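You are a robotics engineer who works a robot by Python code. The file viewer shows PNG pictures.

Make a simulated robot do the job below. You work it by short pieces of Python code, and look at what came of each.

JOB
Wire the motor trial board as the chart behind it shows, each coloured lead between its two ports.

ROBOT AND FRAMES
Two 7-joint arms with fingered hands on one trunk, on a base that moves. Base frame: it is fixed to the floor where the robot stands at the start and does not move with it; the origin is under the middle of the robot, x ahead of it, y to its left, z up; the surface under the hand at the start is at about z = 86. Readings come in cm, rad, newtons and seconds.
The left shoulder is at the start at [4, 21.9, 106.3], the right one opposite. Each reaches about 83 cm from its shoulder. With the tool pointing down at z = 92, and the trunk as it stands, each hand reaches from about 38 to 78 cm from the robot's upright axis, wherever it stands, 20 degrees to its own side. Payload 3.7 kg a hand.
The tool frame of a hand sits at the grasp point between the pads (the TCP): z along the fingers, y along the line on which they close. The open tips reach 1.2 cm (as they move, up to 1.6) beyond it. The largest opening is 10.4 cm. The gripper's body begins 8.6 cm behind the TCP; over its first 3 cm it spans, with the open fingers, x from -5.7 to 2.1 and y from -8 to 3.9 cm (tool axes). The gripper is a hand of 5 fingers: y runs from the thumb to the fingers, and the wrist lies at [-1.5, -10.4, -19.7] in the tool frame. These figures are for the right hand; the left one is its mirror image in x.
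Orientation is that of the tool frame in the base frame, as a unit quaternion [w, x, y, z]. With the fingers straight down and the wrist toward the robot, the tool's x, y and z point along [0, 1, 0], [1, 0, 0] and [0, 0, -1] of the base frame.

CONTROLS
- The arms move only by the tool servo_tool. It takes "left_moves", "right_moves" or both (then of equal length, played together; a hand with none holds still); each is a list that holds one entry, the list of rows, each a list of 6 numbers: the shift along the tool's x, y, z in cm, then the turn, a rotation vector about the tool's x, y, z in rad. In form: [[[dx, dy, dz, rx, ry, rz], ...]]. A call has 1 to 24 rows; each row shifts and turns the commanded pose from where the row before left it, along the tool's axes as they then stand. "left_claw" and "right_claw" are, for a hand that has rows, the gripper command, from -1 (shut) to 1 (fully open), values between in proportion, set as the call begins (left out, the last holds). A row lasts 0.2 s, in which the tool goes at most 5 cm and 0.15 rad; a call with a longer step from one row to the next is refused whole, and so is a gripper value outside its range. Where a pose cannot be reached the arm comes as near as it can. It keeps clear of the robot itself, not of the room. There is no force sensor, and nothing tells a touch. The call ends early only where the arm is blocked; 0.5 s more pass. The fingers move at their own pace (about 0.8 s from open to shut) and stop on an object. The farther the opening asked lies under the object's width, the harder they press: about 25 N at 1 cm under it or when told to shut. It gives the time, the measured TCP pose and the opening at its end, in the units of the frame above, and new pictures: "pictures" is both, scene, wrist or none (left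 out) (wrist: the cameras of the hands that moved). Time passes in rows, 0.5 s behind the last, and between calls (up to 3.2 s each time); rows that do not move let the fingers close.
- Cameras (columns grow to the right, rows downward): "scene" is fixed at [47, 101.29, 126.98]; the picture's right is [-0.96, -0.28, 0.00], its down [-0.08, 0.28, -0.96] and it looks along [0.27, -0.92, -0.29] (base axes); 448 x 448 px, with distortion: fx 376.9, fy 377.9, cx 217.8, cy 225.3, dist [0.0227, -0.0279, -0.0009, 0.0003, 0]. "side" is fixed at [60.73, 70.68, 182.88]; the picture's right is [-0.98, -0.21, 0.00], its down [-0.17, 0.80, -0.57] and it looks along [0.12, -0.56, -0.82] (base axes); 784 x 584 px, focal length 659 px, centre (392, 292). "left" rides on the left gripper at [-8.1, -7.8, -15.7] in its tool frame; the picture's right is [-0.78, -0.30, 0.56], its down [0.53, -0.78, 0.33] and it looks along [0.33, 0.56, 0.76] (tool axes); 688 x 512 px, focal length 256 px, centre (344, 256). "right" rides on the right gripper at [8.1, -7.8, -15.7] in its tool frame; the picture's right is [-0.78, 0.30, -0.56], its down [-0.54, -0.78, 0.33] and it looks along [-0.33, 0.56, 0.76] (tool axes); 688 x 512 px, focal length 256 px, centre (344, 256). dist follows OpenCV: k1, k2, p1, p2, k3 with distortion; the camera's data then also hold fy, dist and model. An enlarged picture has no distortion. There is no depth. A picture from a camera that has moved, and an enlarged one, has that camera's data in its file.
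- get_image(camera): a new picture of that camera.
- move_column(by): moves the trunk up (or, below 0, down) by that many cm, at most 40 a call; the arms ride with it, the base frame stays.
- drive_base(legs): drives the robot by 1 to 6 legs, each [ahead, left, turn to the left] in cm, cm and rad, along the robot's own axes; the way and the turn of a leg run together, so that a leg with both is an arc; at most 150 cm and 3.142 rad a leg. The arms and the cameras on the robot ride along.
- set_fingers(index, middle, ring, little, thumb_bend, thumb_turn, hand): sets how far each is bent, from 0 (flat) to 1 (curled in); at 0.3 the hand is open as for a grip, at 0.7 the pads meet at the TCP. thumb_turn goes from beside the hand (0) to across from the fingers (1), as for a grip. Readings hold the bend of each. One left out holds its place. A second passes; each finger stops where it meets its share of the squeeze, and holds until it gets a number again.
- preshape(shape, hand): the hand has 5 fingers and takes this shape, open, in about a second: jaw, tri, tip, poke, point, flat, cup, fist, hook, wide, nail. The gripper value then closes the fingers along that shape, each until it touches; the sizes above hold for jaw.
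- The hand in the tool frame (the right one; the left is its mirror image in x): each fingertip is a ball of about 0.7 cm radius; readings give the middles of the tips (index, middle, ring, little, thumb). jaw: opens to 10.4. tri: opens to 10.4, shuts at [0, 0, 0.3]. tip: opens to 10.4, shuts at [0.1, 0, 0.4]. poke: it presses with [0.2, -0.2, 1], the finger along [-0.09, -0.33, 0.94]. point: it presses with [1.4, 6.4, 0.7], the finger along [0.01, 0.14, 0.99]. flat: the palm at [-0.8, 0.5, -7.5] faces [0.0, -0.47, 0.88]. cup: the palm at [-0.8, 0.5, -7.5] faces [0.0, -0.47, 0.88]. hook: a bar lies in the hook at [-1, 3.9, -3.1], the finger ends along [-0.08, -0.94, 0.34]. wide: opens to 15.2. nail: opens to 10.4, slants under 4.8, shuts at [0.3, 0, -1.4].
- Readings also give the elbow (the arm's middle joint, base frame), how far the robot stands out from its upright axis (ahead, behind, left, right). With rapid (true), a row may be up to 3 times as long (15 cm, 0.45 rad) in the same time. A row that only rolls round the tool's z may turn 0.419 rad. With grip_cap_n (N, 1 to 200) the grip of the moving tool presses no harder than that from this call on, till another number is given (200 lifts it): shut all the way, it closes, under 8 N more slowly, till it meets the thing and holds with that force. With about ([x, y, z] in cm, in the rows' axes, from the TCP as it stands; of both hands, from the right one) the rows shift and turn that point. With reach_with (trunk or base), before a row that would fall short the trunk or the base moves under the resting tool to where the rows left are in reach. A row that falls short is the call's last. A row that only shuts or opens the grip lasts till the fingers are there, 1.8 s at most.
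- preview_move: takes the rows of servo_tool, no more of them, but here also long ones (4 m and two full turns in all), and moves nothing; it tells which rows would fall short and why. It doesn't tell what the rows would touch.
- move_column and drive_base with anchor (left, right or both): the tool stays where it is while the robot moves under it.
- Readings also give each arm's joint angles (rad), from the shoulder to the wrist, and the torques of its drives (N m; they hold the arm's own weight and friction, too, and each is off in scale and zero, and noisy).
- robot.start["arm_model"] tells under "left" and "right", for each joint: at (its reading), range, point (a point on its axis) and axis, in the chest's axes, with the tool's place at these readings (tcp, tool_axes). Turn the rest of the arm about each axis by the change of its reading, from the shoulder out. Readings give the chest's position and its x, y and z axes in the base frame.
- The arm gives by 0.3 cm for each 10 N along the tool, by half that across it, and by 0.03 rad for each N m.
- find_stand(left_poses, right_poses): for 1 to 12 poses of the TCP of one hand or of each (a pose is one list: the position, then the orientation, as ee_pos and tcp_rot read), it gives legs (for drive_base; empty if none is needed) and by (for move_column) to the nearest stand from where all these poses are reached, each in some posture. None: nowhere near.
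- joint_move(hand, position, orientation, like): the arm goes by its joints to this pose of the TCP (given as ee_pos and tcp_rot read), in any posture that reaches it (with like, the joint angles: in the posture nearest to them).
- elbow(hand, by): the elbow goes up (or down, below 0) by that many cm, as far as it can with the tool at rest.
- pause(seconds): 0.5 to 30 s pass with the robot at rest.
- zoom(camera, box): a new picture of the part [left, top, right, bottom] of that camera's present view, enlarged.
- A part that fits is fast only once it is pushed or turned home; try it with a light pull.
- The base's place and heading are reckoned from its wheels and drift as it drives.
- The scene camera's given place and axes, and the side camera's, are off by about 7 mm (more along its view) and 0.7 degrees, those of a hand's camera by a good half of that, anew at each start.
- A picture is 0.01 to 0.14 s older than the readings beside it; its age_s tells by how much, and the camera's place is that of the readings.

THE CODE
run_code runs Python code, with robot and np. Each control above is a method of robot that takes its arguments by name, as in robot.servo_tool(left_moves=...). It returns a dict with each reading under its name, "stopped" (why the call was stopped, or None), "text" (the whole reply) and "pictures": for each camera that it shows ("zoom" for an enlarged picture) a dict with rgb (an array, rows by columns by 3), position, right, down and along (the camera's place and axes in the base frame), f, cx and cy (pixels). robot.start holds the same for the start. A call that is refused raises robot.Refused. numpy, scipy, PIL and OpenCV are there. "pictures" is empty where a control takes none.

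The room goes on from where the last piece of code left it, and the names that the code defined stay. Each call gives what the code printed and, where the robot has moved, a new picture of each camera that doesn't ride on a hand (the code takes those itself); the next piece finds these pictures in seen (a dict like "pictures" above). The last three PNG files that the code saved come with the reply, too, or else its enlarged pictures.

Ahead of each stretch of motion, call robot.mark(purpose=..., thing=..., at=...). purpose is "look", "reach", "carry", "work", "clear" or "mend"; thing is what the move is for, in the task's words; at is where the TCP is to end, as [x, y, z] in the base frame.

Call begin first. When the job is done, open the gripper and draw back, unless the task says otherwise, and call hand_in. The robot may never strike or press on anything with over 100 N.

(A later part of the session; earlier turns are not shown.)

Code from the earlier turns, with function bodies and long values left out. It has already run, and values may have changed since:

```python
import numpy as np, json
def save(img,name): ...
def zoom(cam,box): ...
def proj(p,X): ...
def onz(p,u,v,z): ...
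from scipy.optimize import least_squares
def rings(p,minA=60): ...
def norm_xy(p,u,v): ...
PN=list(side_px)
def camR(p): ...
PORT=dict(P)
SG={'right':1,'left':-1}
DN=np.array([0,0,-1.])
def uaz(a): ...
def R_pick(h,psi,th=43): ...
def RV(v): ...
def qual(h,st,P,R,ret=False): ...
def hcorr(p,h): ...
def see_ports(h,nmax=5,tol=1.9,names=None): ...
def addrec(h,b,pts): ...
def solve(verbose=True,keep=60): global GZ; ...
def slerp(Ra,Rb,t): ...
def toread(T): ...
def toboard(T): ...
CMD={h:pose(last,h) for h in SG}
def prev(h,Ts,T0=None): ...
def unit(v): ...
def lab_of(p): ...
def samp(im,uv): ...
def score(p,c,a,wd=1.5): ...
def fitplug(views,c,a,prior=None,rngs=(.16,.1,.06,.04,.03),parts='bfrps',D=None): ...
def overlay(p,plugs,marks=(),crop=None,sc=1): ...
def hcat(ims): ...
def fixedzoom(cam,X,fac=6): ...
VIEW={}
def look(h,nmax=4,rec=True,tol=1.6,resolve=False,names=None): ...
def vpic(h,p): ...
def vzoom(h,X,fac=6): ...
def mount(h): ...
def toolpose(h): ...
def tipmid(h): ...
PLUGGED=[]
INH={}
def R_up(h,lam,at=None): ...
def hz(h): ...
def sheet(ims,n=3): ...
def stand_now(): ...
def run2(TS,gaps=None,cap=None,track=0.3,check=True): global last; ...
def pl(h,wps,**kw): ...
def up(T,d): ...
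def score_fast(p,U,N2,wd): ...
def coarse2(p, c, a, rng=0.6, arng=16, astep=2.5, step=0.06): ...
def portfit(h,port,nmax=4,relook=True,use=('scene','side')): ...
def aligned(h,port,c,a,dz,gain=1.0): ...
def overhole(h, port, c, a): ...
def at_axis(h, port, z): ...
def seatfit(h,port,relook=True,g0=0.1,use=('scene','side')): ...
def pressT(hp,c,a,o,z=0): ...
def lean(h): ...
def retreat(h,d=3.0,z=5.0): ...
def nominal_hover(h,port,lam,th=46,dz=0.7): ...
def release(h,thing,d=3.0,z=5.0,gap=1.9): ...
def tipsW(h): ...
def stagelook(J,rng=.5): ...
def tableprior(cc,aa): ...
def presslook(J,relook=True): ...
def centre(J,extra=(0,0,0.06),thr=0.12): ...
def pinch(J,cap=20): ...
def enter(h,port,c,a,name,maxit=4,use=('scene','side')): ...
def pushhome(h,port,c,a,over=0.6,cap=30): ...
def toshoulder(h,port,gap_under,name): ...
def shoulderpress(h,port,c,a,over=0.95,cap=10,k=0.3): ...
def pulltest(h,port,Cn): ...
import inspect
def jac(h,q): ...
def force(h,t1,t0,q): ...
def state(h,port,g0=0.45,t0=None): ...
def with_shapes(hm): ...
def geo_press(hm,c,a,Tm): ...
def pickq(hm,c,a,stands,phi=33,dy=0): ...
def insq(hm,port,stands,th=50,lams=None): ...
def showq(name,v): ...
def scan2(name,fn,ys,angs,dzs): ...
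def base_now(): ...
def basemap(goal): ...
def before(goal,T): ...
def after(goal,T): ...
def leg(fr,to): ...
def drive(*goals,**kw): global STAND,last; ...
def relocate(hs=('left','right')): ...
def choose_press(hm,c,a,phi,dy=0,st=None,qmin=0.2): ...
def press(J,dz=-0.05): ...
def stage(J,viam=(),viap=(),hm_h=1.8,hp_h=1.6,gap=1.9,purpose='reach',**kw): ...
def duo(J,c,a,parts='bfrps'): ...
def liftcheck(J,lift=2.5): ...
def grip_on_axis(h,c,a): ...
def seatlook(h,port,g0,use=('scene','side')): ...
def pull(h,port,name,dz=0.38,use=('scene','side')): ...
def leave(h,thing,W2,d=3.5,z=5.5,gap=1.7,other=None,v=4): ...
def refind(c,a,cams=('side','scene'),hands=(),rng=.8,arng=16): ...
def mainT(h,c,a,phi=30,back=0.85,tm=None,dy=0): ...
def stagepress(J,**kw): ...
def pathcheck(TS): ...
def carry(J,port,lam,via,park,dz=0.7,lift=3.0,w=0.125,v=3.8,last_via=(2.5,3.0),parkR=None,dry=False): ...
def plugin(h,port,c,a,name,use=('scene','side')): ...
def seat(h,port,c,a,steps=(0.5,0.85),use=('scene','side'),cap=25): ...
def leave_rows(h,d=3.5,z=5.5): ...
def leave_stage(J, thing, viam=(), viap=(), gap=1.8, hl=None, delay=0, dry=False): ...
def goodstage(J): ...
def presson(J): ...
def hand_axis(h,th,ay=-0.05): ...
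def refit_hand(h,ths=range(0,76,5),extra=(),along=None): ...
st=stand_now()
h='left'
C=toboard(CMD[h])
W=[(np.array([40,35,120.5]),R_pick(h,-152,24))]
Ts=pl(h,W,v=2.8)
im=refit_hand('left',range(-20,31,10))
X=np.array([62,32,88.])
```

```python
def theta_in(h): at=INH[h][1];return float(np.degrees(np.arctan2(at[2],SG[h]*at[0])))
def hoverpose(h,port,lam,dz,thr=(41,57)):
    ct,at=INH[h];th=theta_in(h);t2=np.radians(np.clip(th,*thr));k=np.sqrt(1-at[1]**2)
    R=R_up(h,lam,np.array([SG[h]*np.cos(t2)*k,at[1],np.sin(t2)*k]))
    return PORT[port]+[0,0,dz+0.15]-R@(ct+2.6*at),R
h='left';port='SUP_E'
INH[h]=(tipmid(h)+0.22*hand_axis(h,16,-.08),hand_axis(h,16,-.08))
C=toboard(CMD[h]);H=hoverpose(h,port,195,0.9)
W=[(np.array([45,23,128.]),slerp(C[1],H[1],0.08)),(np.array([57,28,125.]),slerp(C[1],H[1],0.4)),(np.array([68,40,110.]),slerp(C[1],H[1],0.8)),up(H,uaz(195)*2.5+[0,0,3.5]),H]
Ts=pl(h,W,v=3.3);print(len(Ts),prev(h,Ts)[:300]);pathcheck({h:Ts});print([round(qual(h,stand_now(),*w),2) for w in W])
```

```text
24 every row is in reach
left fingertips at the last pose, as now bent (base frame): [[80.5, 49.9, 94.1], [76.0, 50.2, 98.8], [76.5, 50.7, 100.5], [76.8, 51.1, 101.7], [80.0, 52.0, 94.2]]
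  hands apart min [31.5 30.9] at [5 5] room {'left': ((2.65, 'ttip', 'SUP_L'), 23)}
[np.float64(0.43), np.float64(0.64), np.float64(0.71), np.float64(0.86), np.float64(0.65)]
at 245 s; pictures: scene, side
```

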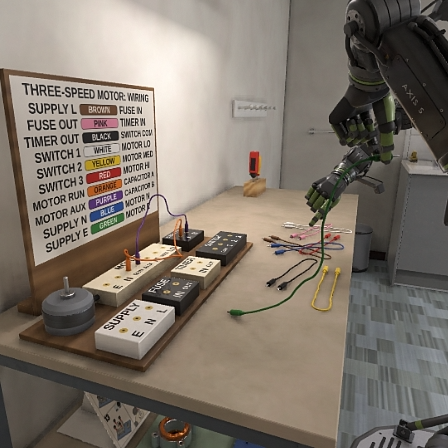

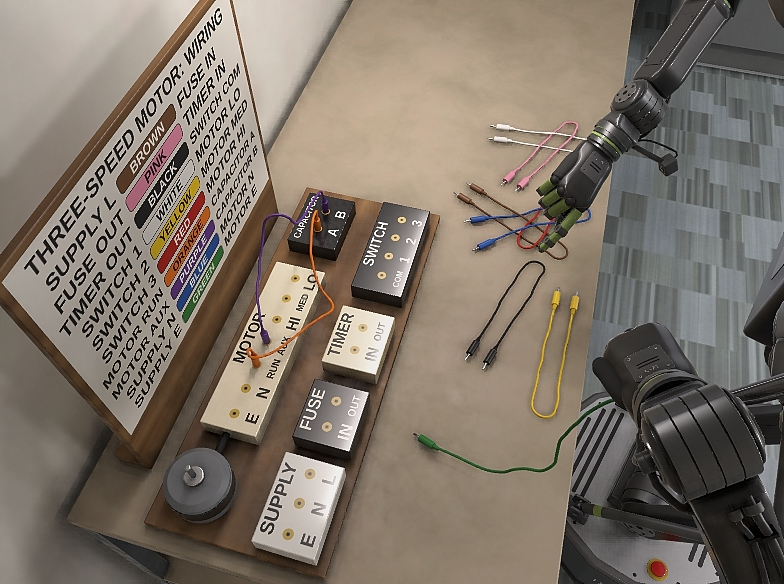

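```python
robot.mark(purpose='carry',thing='green lead to SUP_E',at=H[0].tolist())
if run2({h:Ts}):
    im0=refit_hand(h,range(-10,51,10));c,a,im=portfit(h,port);save(sheet([im0,im],1),'a.png');print(theta_in(h))
```

```text
left t 251.1 at [79.71 50.73 94.41] err [-0.26  0.08  0.14] [-0.23  0.05 -0.04] gap 0.58 q [ 0.06  1.31 -0.1   1.05  2.35 -0.71 -2.24] chest z 120.96
in hand [-0.56 -0.36 -0.41] [-0.99 -0.04  0.09] theta 5.2 along 0.43 [0.7]
look left 3 shift [-0.03 -0.24  0.06] [-0.09  0.01 -0.02] rms 0.93
in hand [-0.48 -0.26 -0.2 ] [-0.99 -0.04  0.11] off [-0.06 -0.13 -0.57] along 0.36 [0.69 0.2  0.15] 
 tip-port [-1.2  -0.32  1.29] axis [-0.54 -0.18 -0.82]
6.303533710689474
at 251 s; pictures: scene, side, a.png
```

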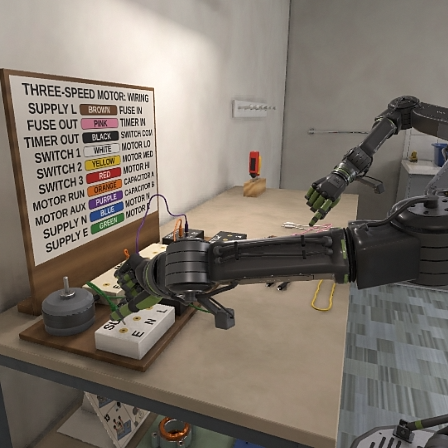

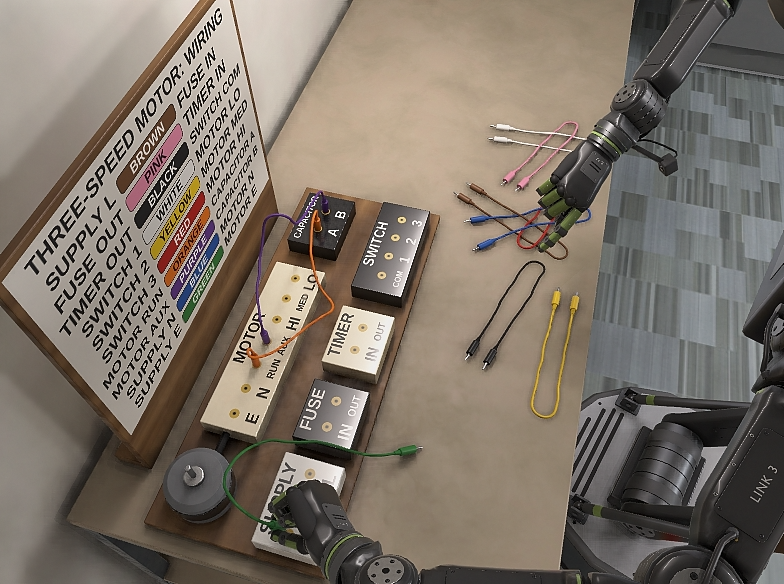

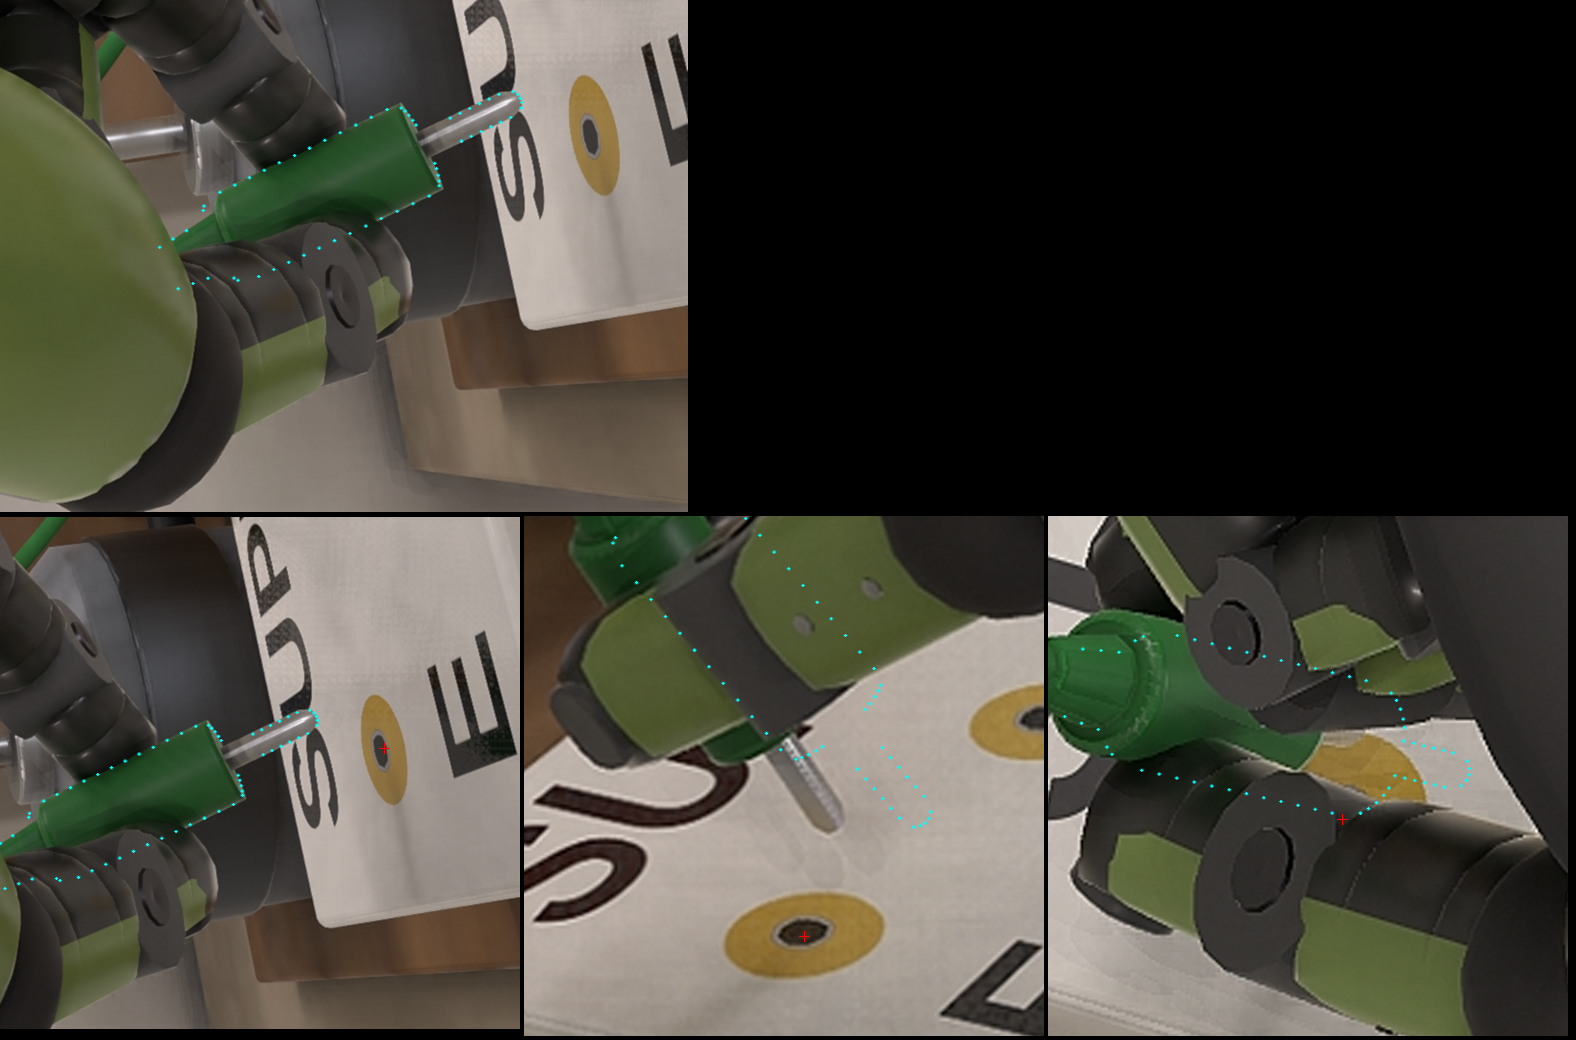

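```python
def portfit(h,port,nmax=4,relook=True,use=('scene','side'),wide=False):
    if relook: look(h,nmax,tol=1.2)
    T=toolpose(h);cw=T[0]+T[1]@INH[h][0];mid=(cw+PORT[port])/2
    ex=[fixedzoom(k,mid) for k in use]
    ct,at=INH[h];z=vzoom(h,cw+T[1]@at*1.0,5.5);ym=tipmid(h)[1]
    pr=lambda cc,aa:[((T[1].T@(cc-T[0]))[1]-ym)/0.2,(T[1].T@aa)[1]/0.2]
    c,a=coarse2(z,cw,T[1]@at);c0,a0=c,a
    c,a,inl=fitplug([z]+ex,c,a,prior=pr,rngs=(.14,.1,.06,.04,.03))
    if ex and (wide or inl[1]<0.5 or inl[0]<0.55):
        c1,a1,_=fitplug([z],c0,a0,prior=pr,rngs=(.1,.06,.04));o=z['position'];tip=c1+2.6*a1;d=unit(tip-o);n=unit(np.cross(a1,d));cand=[]
        for s in np.arange(-1.4,1.41,.07):
            for da in np.arange(-24,24.1,3):
                aa=RV(n*np.radians(da))@a1;cc=tip+s*d-2.6*aa;cand.append((sum(score(p,cc,aa,2.0) for p in ex),cc,aa))
        cand.sort(key=lambda t:-t[0]);res=[(c,a,inl)]
        for _,cc,aa in cand[:12:3]: res.append(fitplug([z]+ex,cc,aa,prior=pr,rngs=(.1,.06,.04,.03)))
        c,a,inl=max(res,key=lambda r:r[2].sum())
    INH[h]=(T[1].T@(c-T[0]),T[1].T@a);d=INH[h][0]-tipmid(h);at=INH[h][1]
    print('in hand',INH[h][0],at,'th %.0f'%theta_in(h),'off',d-(d@at)*at,'along %.2f'%(d@at),inl,'\n tip-port',c+2.75*a-PORT[port],'axis',a)
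    return c,a,hcat([overlay(p,[(c,a)],[PORT[port]],crop=(mid,260),sc=s) for p,s in zip([z]+ex,(1,3,2.5))])
c,a,im=portfit(h,port,wide=True);save(im,'a.png')
```

```text
look left 3 shift [-0.03 -0.24  0.06] [-0.09  0.01 -0.  ] rms 0.92
in hand [-0.29  0.03  0.37] [-0.97  0.02  0.23] th 13 off [ 0.    0.14 -0.01] along 0.22 [0.66 0.43 0.43] 
 tip-port [-0.26 -0.57  0.92] axis [-0.42 -0.21 -0.88]
at 251 s; pictures: a.png
```

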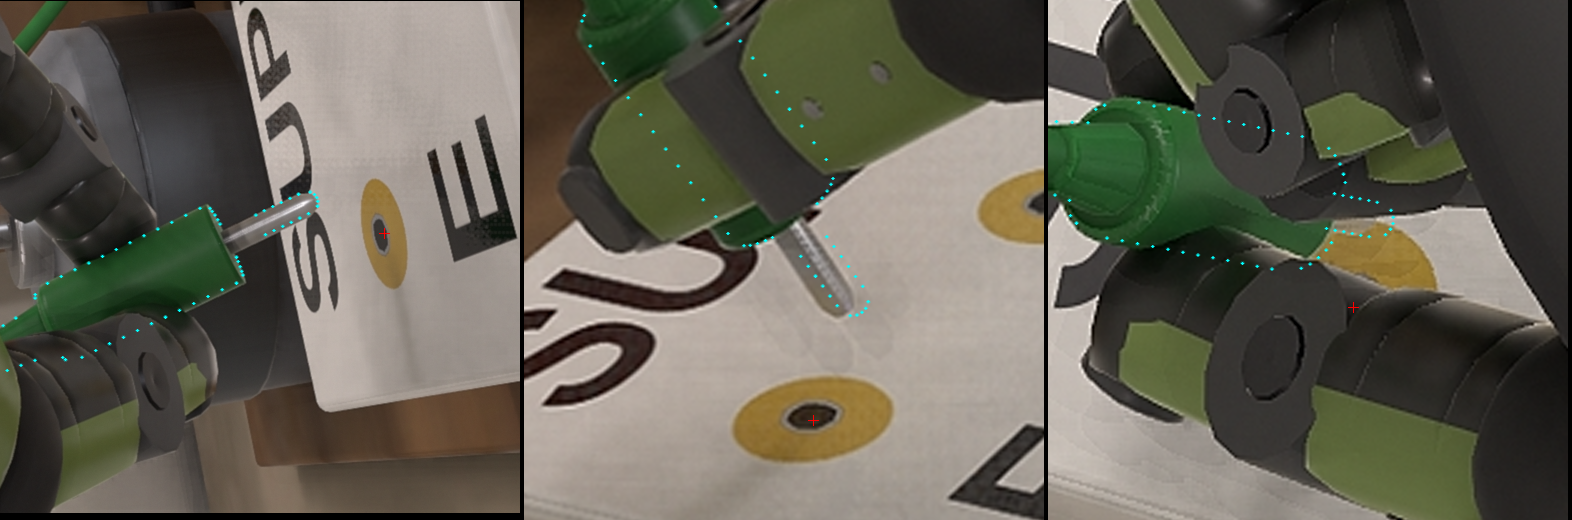

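```python
def tip_over(h,port,c,a,dz,thr=(41,57),fixroll=True):
    C=toboard(CMD[h]);T=toolpose(h);at=INH[h][1];t2=np.radians(np.clip(theta_in(h),*thr));k=np.sqrt(1-at[1]**2)
    w=T[1]@np.array([SG[h]*np.cos(t2)*k,at[1],np.sin(t2)*k]);x=np.cross(w,DN);dR=RV(x*(0.9 if fixroll else 0))
    Pn=PORT[port]+[0,0,dz+0.15]-dR@(c+2.6*a-T[0]);return C[0]+Pn-T[0],dR@C[1]
T=toolpose(h);a2=RV(T[1][:,1]*np.radians(2.7))@a;print(a,a2,(a2-a)*2.9)
if (a2-a)[0]<0: a2=RV(-T[1][:,1]*np.radians(2.7))@a
INH[h]=(INH[h][0],T[1].T@a2)
robot.mark(purpose='work',thing='green lead into SUP_E',at=(PORT[port]+[0,0,2]).tolist())
run2({h:pl(h,[tip_over(h,port,c,a2,0.2)],v=1.2,w=0.08)},track=0,check=False)
c,a,im=portfit(h,port,wide=True);save(im,'a.png');print('ball',c+2.6*a-PORT[port])
```

```text
[-0.42 -0.21 -0.88] [-0.38 -0.2  -0.9 ] [ 0.12  0.03 -0.06]
left t 251.9 at [80.08 51.22 93.66] err [ 0.03  0.29 -0.02] [ 0.01  0.24 -0.14] gap 0.7 q [ 0.12  1.33 -0.19  1.07  2.25 -0.68 -2.19] chest z 120.96
look left 3 shift [-0.   -0.19 -0.07] [-0.04  0.    0.15] rms 0.80
in hand [-0.21  0.07  0.42] [-0.96 -0.04  0.29] th 17 off [-0.    0.18  0.02] along 0.17 [0.7  0.79 0.61] 
 tip-port [0.04 0.26 0.28] axis [-0.41 -0.06 -0.91]
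ball [0.1  0.27 0.42]
at 252 s; pictures: scene, side, a.png
```

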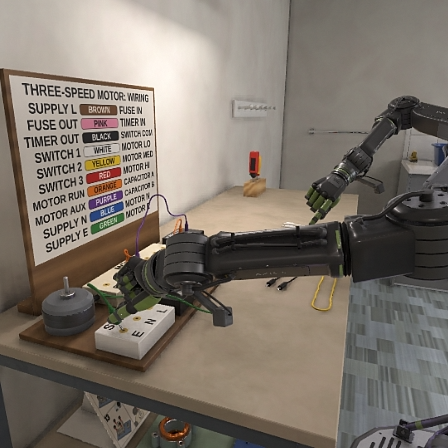

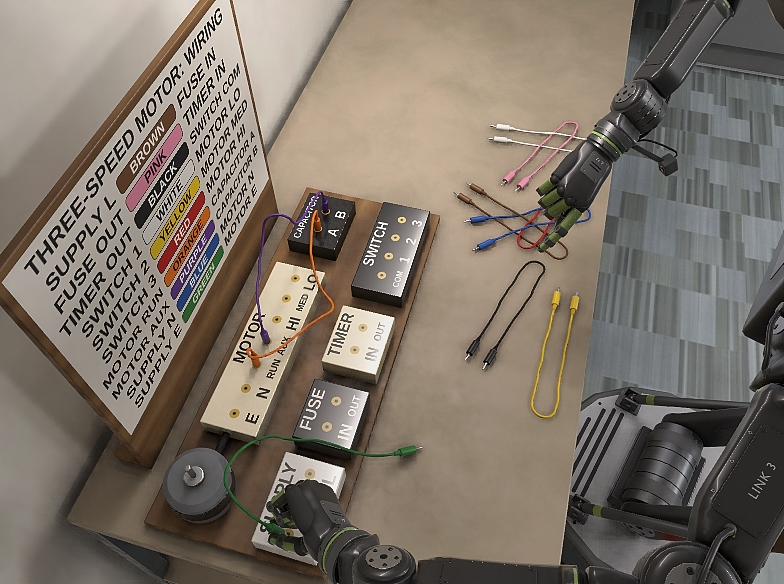

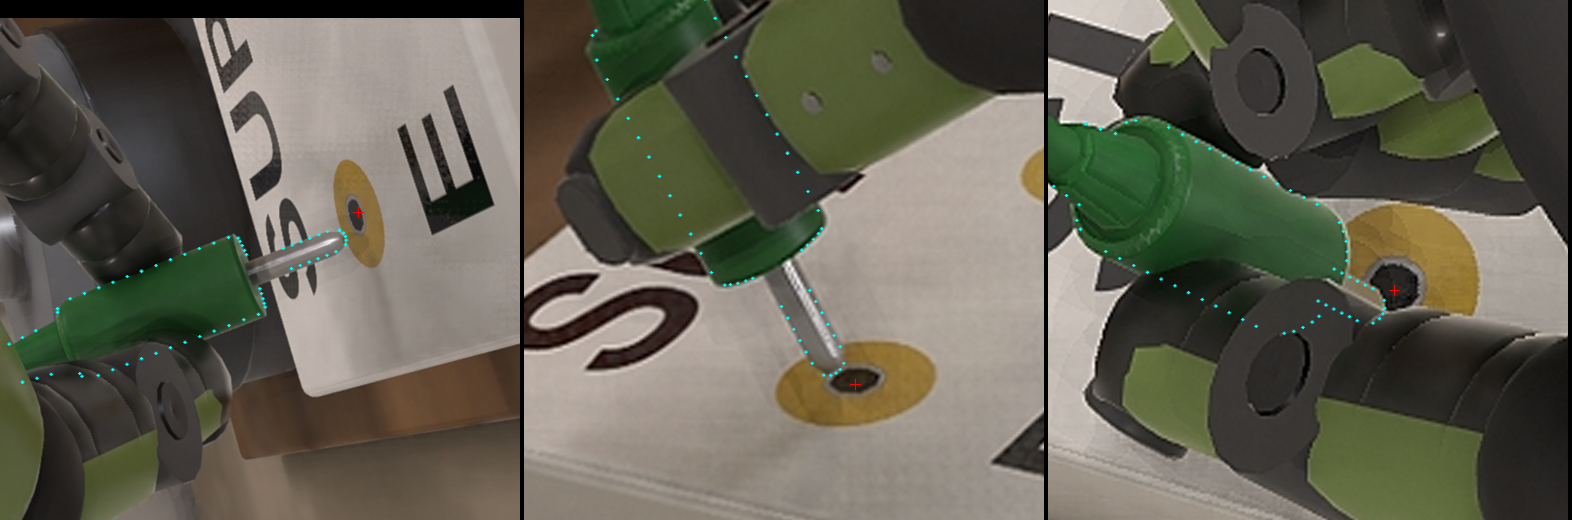

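```python
def pivot_in(h,port,c,a,use=('scene','side')):
    ims=[];P_=PORT[port]
    for it in range(4):
        e=c+2.6*a-P_
        if np.linalg.norm(e[:2])<0.09 and e[2]<0.55: break
        if it==3: return None,c,a,ims
        run2({h:pl(h,[tip_over(h,port,c,a,0.12,fixroll=False)],v=1.2,w=0.08)},track=0,check=False);c,a,im=portfit(h,port,3,use=use);ims.append(im)
    C=toboard(CMD[h]);T=toolpose(h);g=grip_on_axis(h,c,a);ball=c+2.6*a;L=np.linalg.norm(g-ball);rows=[]
    for f,dep in((0,0.0),(0.1,0.25),(0.45,0.35),(0.8,0.4),(1.0,0.45)):
        ax=unit(a*(1-f)+DN*f);rows.append(toread(up(C,P_+[0,0,-dep]-L*ax-g)))
    run2({h:rows},track=0,check=False)
    T2=toolpose(h);ct,at=INH[h];gt=T[1].T@(g-T[0]);an=T[1].T@DN;INH[h]=(gt+an*((c-g)@a),an)
    c,a,im=portfit(h,port,3,use=use);ims.append(im);e=c+2.75*a-P_
    return bool(e[2]<-0.17 and np.linalg.norm(e[:2])<0.16 and a[2]<-0.985),c,a,ims
ok,c,a,ims=pivot_in(h,port,c,a);print(ok);save(sheet(ims[-2:],1),'a.png')
```

```text
left t 252.6 at [79.9  50.82 93.53] err [-0.05  0.16 -0.  ] [ 0.01  0.24 -0.14] gap 0.69 q [ 0.11  1.33 -0.18  1.08  2.26 -0.67 -2.19] chest z 120.96
look left 3 shift [-0.1  -0.2   0.02] [-0.05  0.02  0.02] rms 0.84
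in hand [-0.22  0.02  0.38] [-0.96 -0.09  0.27] th 16 off [-0.02  0.14 -0.02] along 0.17 [0.46 0.7  0.38] 
 tip-port [-0.16  0.1   0.11] axis [-0.44 -0.01 -0.9 ]
left t 253.3 at [80.14 50.7  93.54] err [ 0.1   0.15 -0.02] [-0.1   0.23 -0.19] gap 0.69 q [ 0.13  1.33 -0.19  1.07  2.24 -0.67 -2.18] chest z 120.96
look left 4 shift [-0.05 -0.3  -0.09] [-0.06  0.01  0.06] rms 1.13
in hand [-0.23  0.06  0.41] [-0.96 -0.04  0.29] th 17 off [-0.01  0.18  0.  ] along 0.18 [0.66 0.79 0.59] 
 tip-port [ 0.14 -0.11  0.05] axis [-0.41 -0.06 -0.91]
left t 253.8 at [80.   50.72 93.77] err [0.16 0.07 0.13] [-0.1   0.23 -0.19] gap 0.69 q [ 0.11  1.33 -0.18  1.08  2.25 -0.67 -2.18] chest z 120.96
look left 4 shift [ 0.01 -0.19  0.07] [-0.05 -0.    0.05] rms 0.72
in hand [-0.21  0.07  0.43] [-0.96 -0.04  0.29] th 17 off [-0.    0.19  0.03] along 0.17 [0.59 0.74 0.54] 
 tip-port [-0.03 -0.12  0.22] axis [-0.41 -0.06 -0.91]
None
at 254 s; pictures: scene, side, a.png
```

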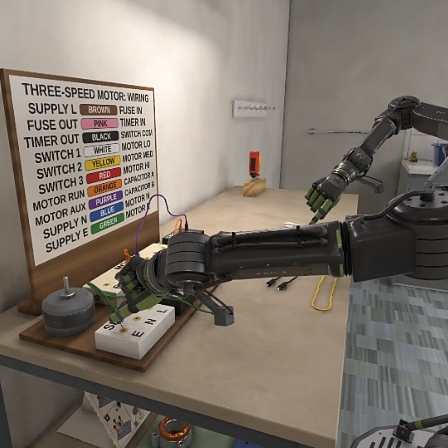

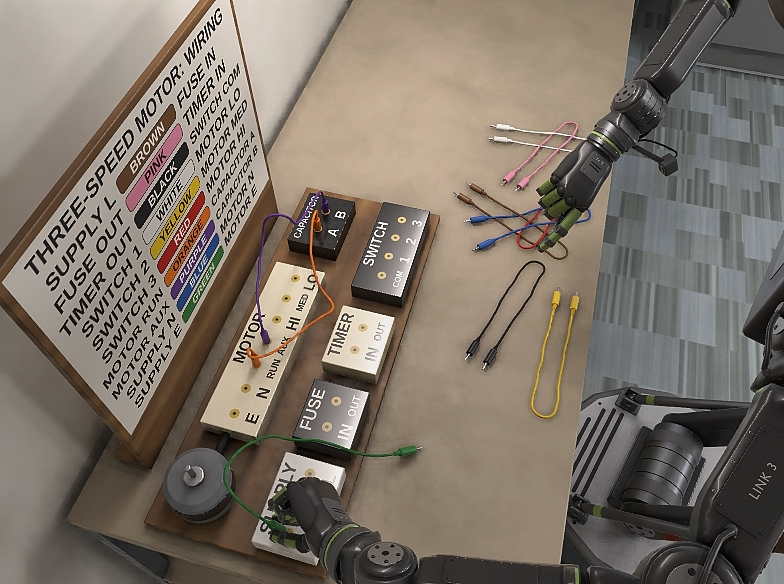

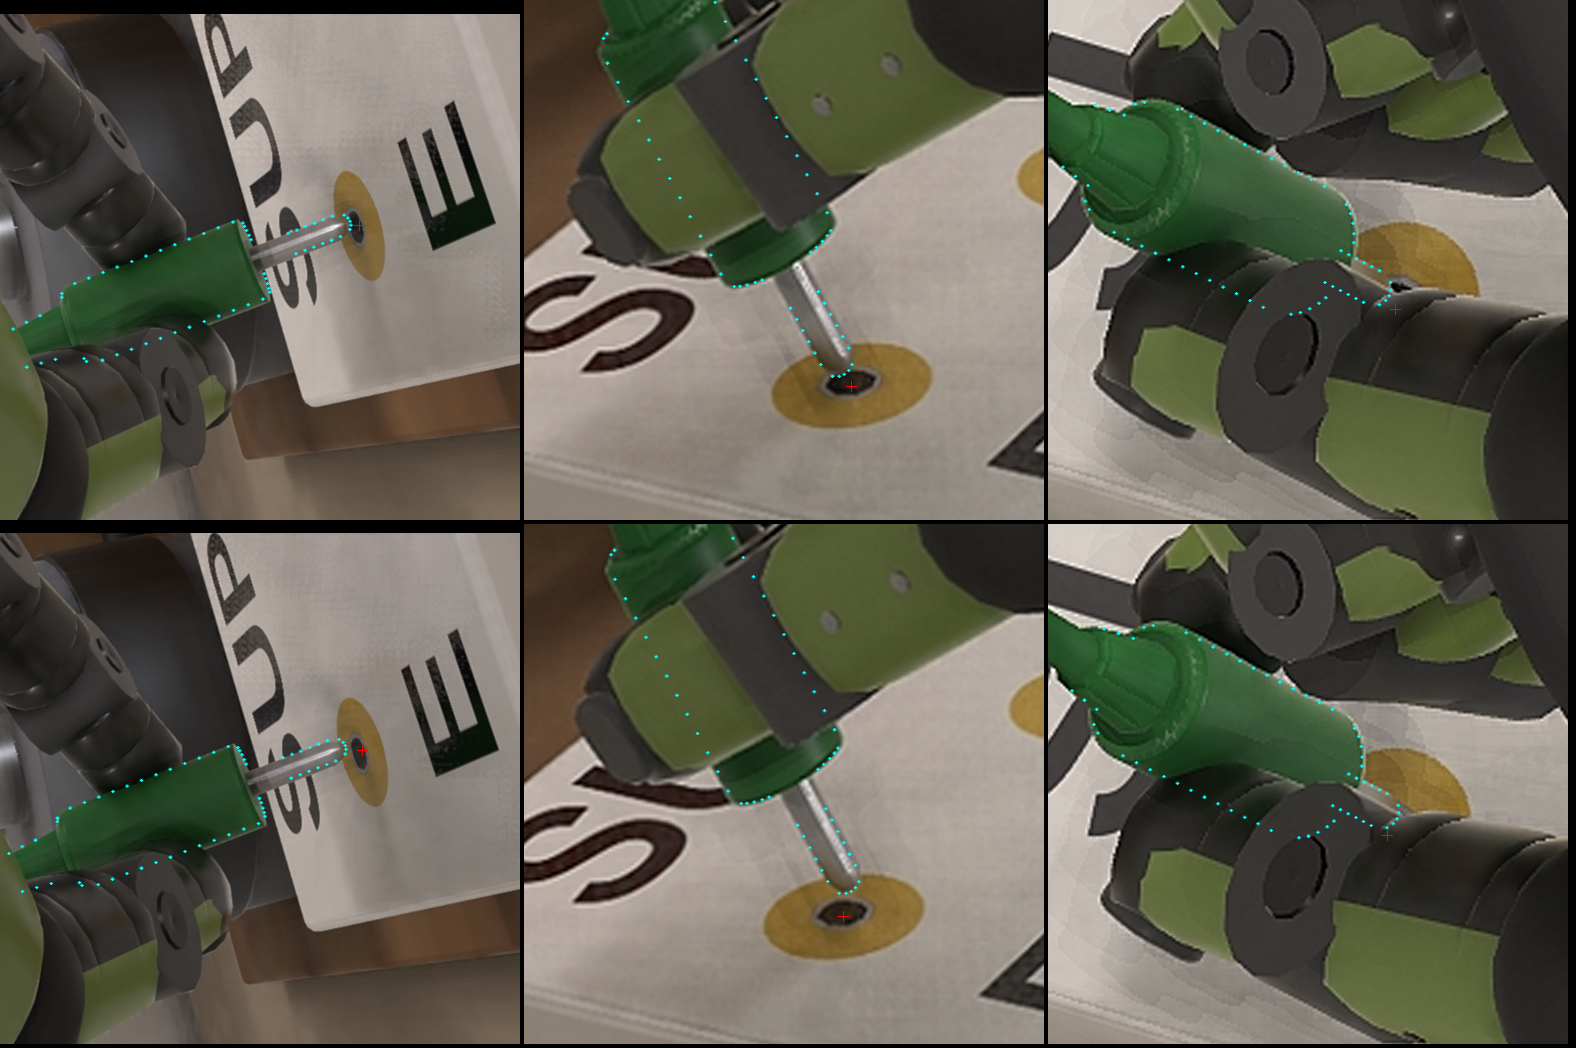

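```python
src=inspect.getsource(pivot_in).replace('<0.09 and','<0.135 and');exec(src)
ok,c,a,ims=pivot_in(h,port,c,a);print(ok);save(sheet(ims[-2:],1),'a.png')
```

```text
left t 255.3 at [78.88 50.59 93.2 ] err [ 0.2  -0.01  0.12] [-0.02  0.08 -0.03] gap 0.51 q [-0.06  1.36 -0.08  1.14  2.33 -0.62 -2.21] chest z 120.94
look left 0 shift [0. 0. 0.] [0. 0. 0.] rms 0.00
in hand [-0.18  0.1   0.15] [-0.73 -0.07  0.68] th 43 off [-0.18  0.04 -0.19] along 0.02 [0.46 0.69 0.33] 
 tip-port [-0.14  0.24 -0.24] axis [ 0.02  0.09 -1.  ]
False
at 256 s; pictures: scene, side, a.png
```

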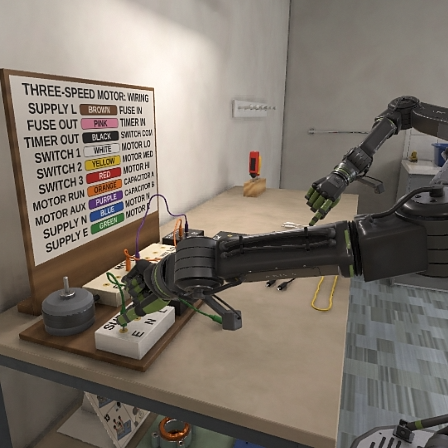

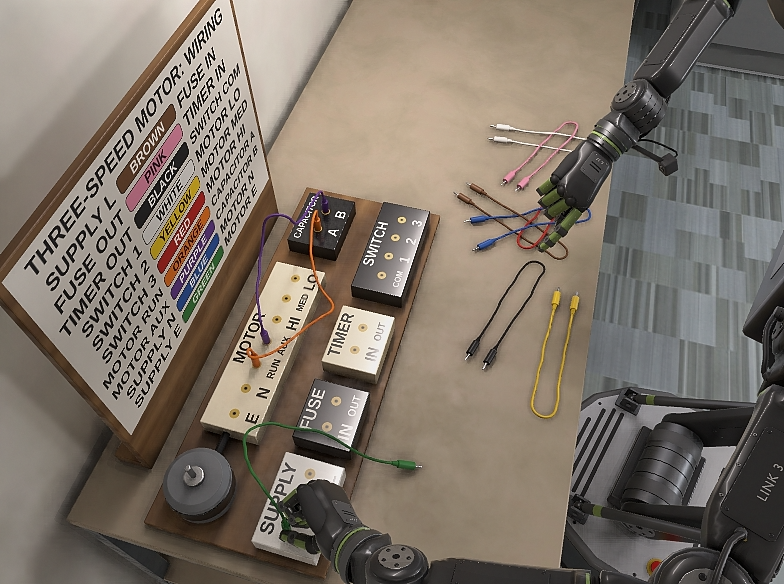

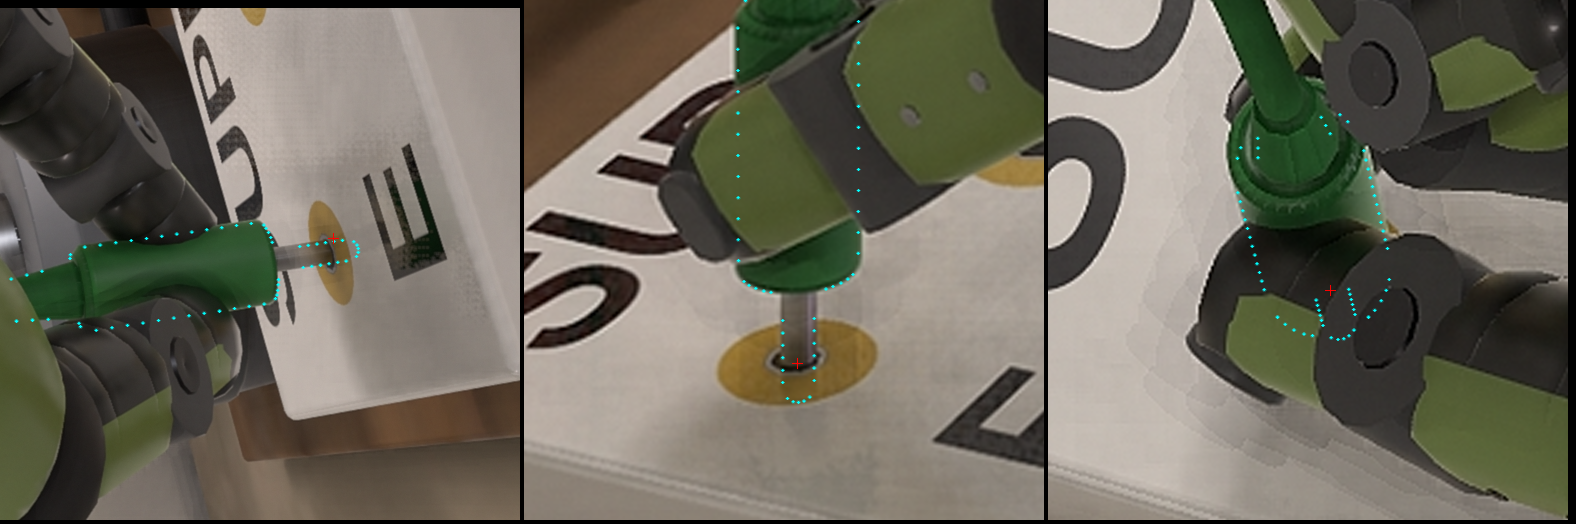

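```python
b=robot.get_image(camera='left')['pictures']['left'];cc=hcorr(b,'left')
save(hcat([overlay(cc,[],[PORT[n] for n in PN]),zoom('left',[290,130,519,301])['rgb']]),'a.png')
```

```text
at 256 s; pictures: a.png
```

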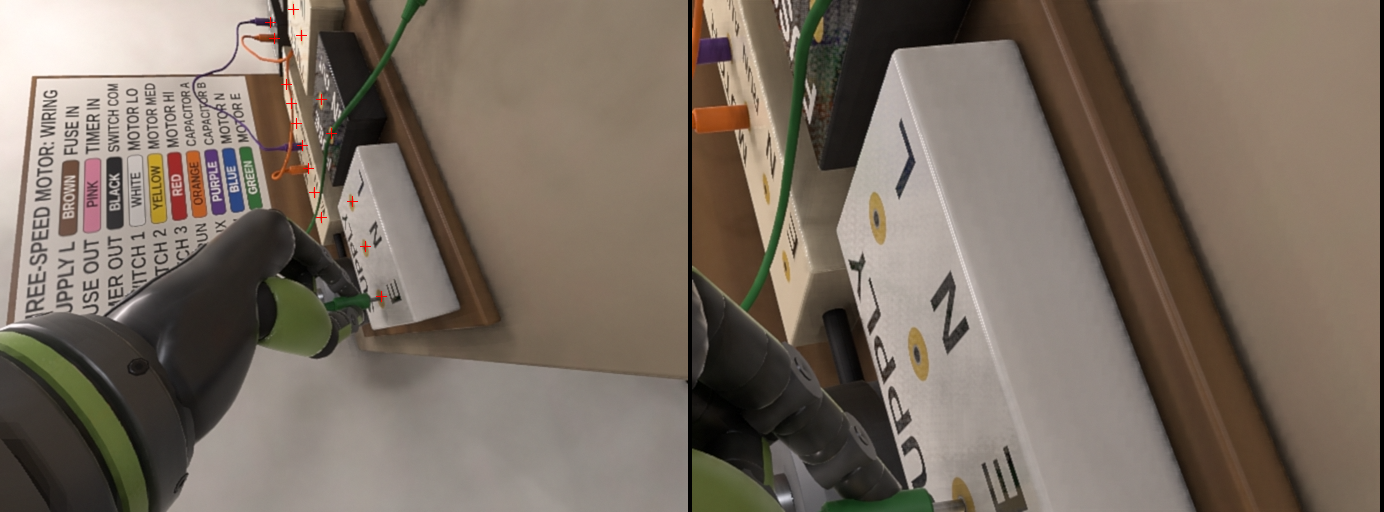

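```python
z=fixedzoom('side',PORT['SW_1']);print([round(r*np.linalg.norm(onz(z,u,v,90.32)-z['position'])/z['f']*((onz(z,u,v,90.32)-z['position'])@z['along']/np.linalg.norm(onz(z,u,v,90.32)-z['position']))**1,3) for u,v,r in rings(z)])
RR=0.80
def ringfit(z,X,rng=0.35,R=None):
    R=R or RR;t=np.linspace(0,2*np.pi,48,endpoint=False);E=np.c_[np.cos(t),np.sin(t),0*t];P3=X+R*E
    u=proj(z,P3);tg=unit(proj(z,P3+1e-3*np.cross([0,0,1.],E))-u);n=np.c_[-tg[:,1],tg[:,0]];u0=proj(z,X);n*=np.sign(((u-u0)*n).sum(1))[:,None]
    H,W=z['rgb'].shape[:2]
    if (u<4).any() or (u>[W-4,H-4]).any(): return None
    sc=z['f']/((X-z['position'])@z['along']);B=lab_of(z)[...,2];wd=1.8
    def g(U): return samp(B,U-wd*n)-samp(B,U+wd*n)
    k=max(int(rng*sc),3);gr=np.arange(-k,k+1,1.0);S=np.stack(np.meshgrid(gr,gr),-1).reshape(-1,2)
    s=np.clip(g(u[None]+S[:,None]),-3,12).mean(1);sh=S[np.argmax(s)]
    ts=np.arange(-3,3.01,.25)
    for it in range(2):
        G=g(u[None]+sh+ts[:,None,None]*n[None]);w=np.maximum(G-0.6*G.max(0),0)**2+1e-9;off=(w*ts[:,None]).sum(0)/w.sum(0);good=(G.max(0)>7)&(G.max(0)>0.35*np.percentile(G.max(0),80))
        if good.sum()<18: return None
        r=least_squares(lambda x:np.r_[(n@x[:2]+x[2]-off)[good],x[2]*1.5],np.zeros(3),loss='cauchy',f_scale=0.5);sh=sh+r.x[:2]
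    inl=good&(np.abs(n@r.x[:2]+r.x[2]-off)<0.8)
    if inl.sum()<20 or np.linalg.eigvalsh(n[inl].T@n[inl])[0]<1.5: return None
    return u0+sh,inl.mean(),r.x[2]/sc
PSH={'left':np.array([0,-0.18,0.]),'right':np.array([-0.03,-0.12,0.])}
def pnp(h,b,pts,sp=.08,sr=.003):
    c=hcorr(b,h);o0=c['position'];R0_=camR(c);ot=o0+R0_@np.array([0,0,19.])
    X=np.array([PORT[n] for n in pts]).reshape(-1,3);xy=np.array(list(pts.values())).reshape(-1,2)
    def f(x): Rn=RV(x[3:]);return ot+Rn@(o0-ot)+x[:3],Rn@R0_
    def res(x):
        o,R=f(x);q=(X-o)@R;return np.r_[((q[:,:2]/q[:,2:]-xy)/0.0004).ravel(),(x[:3]-PSH[h])/sp,x[3:]/sr]
    s=least_squares(res,np.r_[PSH[h],0,0,0],loss='soft_l1',f_scale=3,x_scale='jac');return f(s.x),s
def look(h,nmax=4,rec=True,tol=1.6,resolve=False,names=None,dbg=False):
    b,pts=see_ports(h,nmax,tol,names)
    if rec: addrec(h,b,pts)
    if resolve: solve()
    (o,R),s=pnp(h,b,pts,.1,.003);VIEW[h]=dict(b=b,o=o,R=R);n0=len(pts);v=vpic(h,b)
    near=sorted([n for n in PN if 3<(PORT[n]-o)@R[:,2] and np.linalg.norm(PORT[n]-o)<30 and (o[2]-PORT[n][2])/np.linalg.norm(PORT[n]-o)>0.12 and np.all((proj(v,PORT[n])>12)&(proj(v,PORT[n])<[676,500]))],key=lambda n:np.linalg.norm(PORT[n]-o-R@[0,2.5,19.]))[:6]
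    if sum(n in pts for n in near[:4])<3:
        for n in near:
            if n in pts: continue
            z=vzoom(h,PORT[n],5);r=ringfit(z,PORT[n])
            if dbg: print('  ',n,r and (r[0]-proj(z,PORT[n]),r[1],r[2]))
            if r: pts[n]=norm_xy(z,*r[0])
        (o,R),s=pnp(h,b,pts,.1,.003);VIEW[h]=dict(b=b,o=o,R=R)
    rms=np.sqrt(np.mean(s.fun**2))
    if len(pts)>=3 and rms<1.5: PSH[h]=0.7*PSH[h]+0.3*s.x[:3]
    print('look',h,n0,'+',len(pts)-n0,'shift',s.x[:3],np.degrees(s.x[3:]),'rms %.2f'%rms)
    return vpic(h,b)
for n in('SW_1','M_HI','SUP_N'):
    for cam in('side','scene'):
        z=fixedzoom(cam,PORT[n]);r=ringfit(z,PORT[n]);print(n,cam,r and (r[0]-proj(z,PORT[n]),r[1],r[2]))
look('left',3,rec=False,dbg=True)
c,a,im=portfit(h,port,relook=False);save(im,'a.png')
```

```text
[np.float64(0.744), np.float64(0.736), np.float64(0.73), np.float64(0.73)]
SW_1 side (array([ 0.08, -0.13]), np.float64(1.0), np.float64(-0.03954124381836816))
SW_1 scene None
M_HI side (array([ 0.23, -0.07]), np.float64(1.0), np.float64(-0.041700577381053976))
M_HI scene (array([0.  , 0.04]), np.float64(0.8125), np.float64(-0.025649442991490298))
SUP_N side None
SUP_N scene (array([-0.48, -0.22]), np.float64(0.5625), np.float64(-0.020608049361510703))
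   SUP_E (array([-7.78,  0.76]), np.float64(0.9166666666666666), np.float64(-0.02951686390005558))
   SUP_N (array([-6.56,  0.86]), np.float64(0.9583333333333334), np.float64(-0.02897346551004672))
   SUP_L (array([-5.48,  1.19]), np.float64(0.9166666666666666), np.float64(-0.025597534314382744))
   FUSE_IN (array([-4.  ,  1.41]), np.float64(0.5), np.float64(-0.021826018005679033))
   FUSE_OUT (array([-3.33, -0.19]), np.float64(0.8541666666666666), np.float64(-0.011319216620107068))
look left 0 + 5 shift [-0.07 -0.15 -0.09] [-0.1   0.02  0.15] rms 0.59
in hand [-0.1   0.22  0.34] [-0.73 -0.07  0.68] th 43 off [-0.05  0.17 -0.04] along 0.09 [0.52 0.69 0.41] 
 tip-port [-0.02  0.01 -0.4 ] axis [ 0.01  0.09 -1.  ]
at 256 s; pictures: a.png
```

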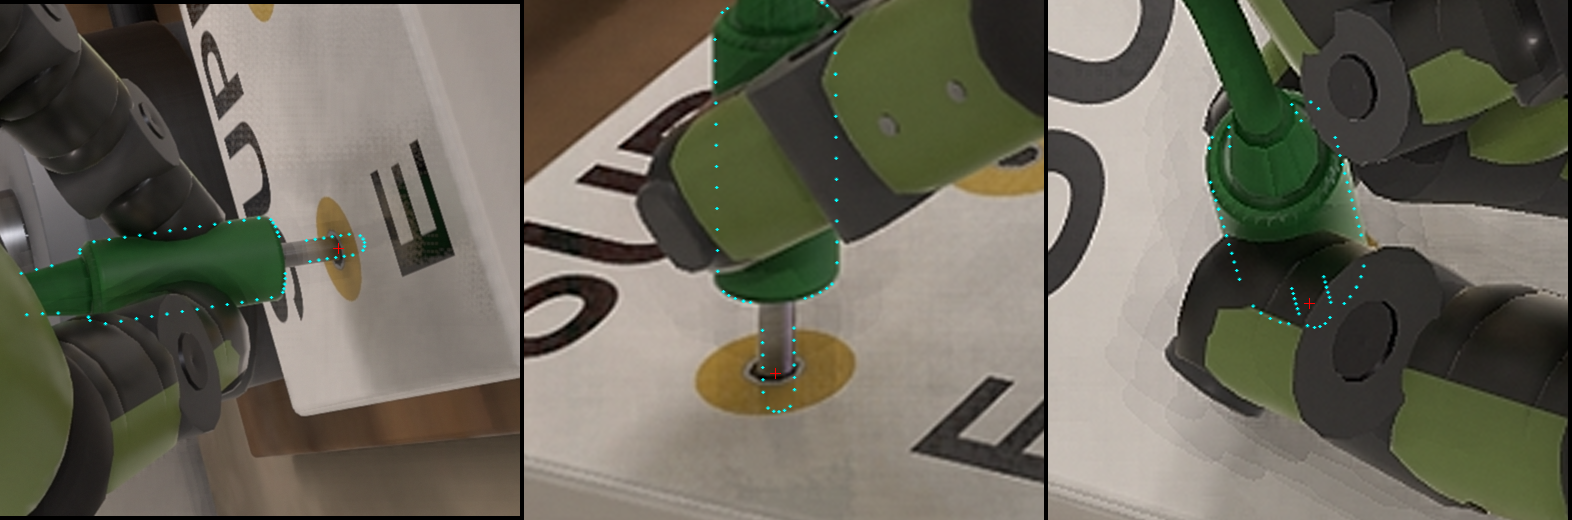

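```python
RR=0.75
def seatpull(h,port,c,a,name,use=('scene','side')):
    gap,c,a,ims=seat(h,port,c,a,use=use)
    if gap<0.07:
        gap,im=pull(h,port,name,use=use);ims.append(im)
    save(sheet(ims[-3:],1),'a.png');print('gap %.2f'%gap,PLUGGED);return gap<0.1,c,a
robot.mark(purpose='work',thing='green lead into SUP_E',at=(PORT[port]+[0,0,1.7]).tolist())
ok,c,a=seatpull(h,port,c,a,'green lead')
```

```text
left t 256.8 at [78.8  50.74 92.62] err [ 0.12 -0.22  1.04] [-0.24 -0.57  0.07] gap 0.47 q [-0.01  1.32 -0.1   1.1   2.3  -0.64 -2.24] chest z 121.07
look left 0 + 5 shift [-0.16 -0.15  0.01] [-0.1   0.01 -0.08] rms 0.44
  gap 0.50 top leans [ 2.5 -3.9] [0.55 0.61 0.59] off [ 0.1  -0.28 -0.02] along 0.00 read-cmd [ 0.12 -0.22  1.04] fgap 0.47
  force [ 2.54 -0.46 12.02]
left t 257.6 at [78.77 50.86 91.91] err [ 0.25 -0.38  1.18] [-0.49 -0.7  -0.18] gap 0.48 q [-0.01  1.3  -0.09  1.08  2.3  -0.65 -2.26] chest z 120.92
look left 0 + 4 shift [-0.07 -0.2   0.03] [-0.05 -0.   -0.06] rms 0.44
  gap 0.00 top leans [ 1.4 -2.8] [0.5  0.68 0.55] off [ 0.04 -0.25 -0.01] along -0.16 read-cmd [ 0.25 -0.39  1.18] fgap 0.48
  force [ 7.56 -3.58 13.2 ]
left t 258.5 at [78.84 50.97 92.13] err [ 0.27  0.1  -0.31] [-0.12  0.38 -0.19] gap 0.48 q [-0.05  1.33 -0.07  1.12  2.31 -0.64 -2.23] chest z 120.98
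look left 0 + 4 shift [-0.01 -0.25 -0.01] [-0.07  0.    0.05] rms 0.31
  gap 0.01 top leans [-0.5 -1. ] [0.59 0.68 0.43] off [ 0.1  -0.18 -0.  ] along 0.05 read-cmd [ 0.27  0.1  -0.31] fgap 0.48
gap 0.01 ['CAP_B', 'M_AUX', 'M_RUN', 'CAP_A', 'SUP_E']
at 258 s; pictures: scene, side, a.png
```

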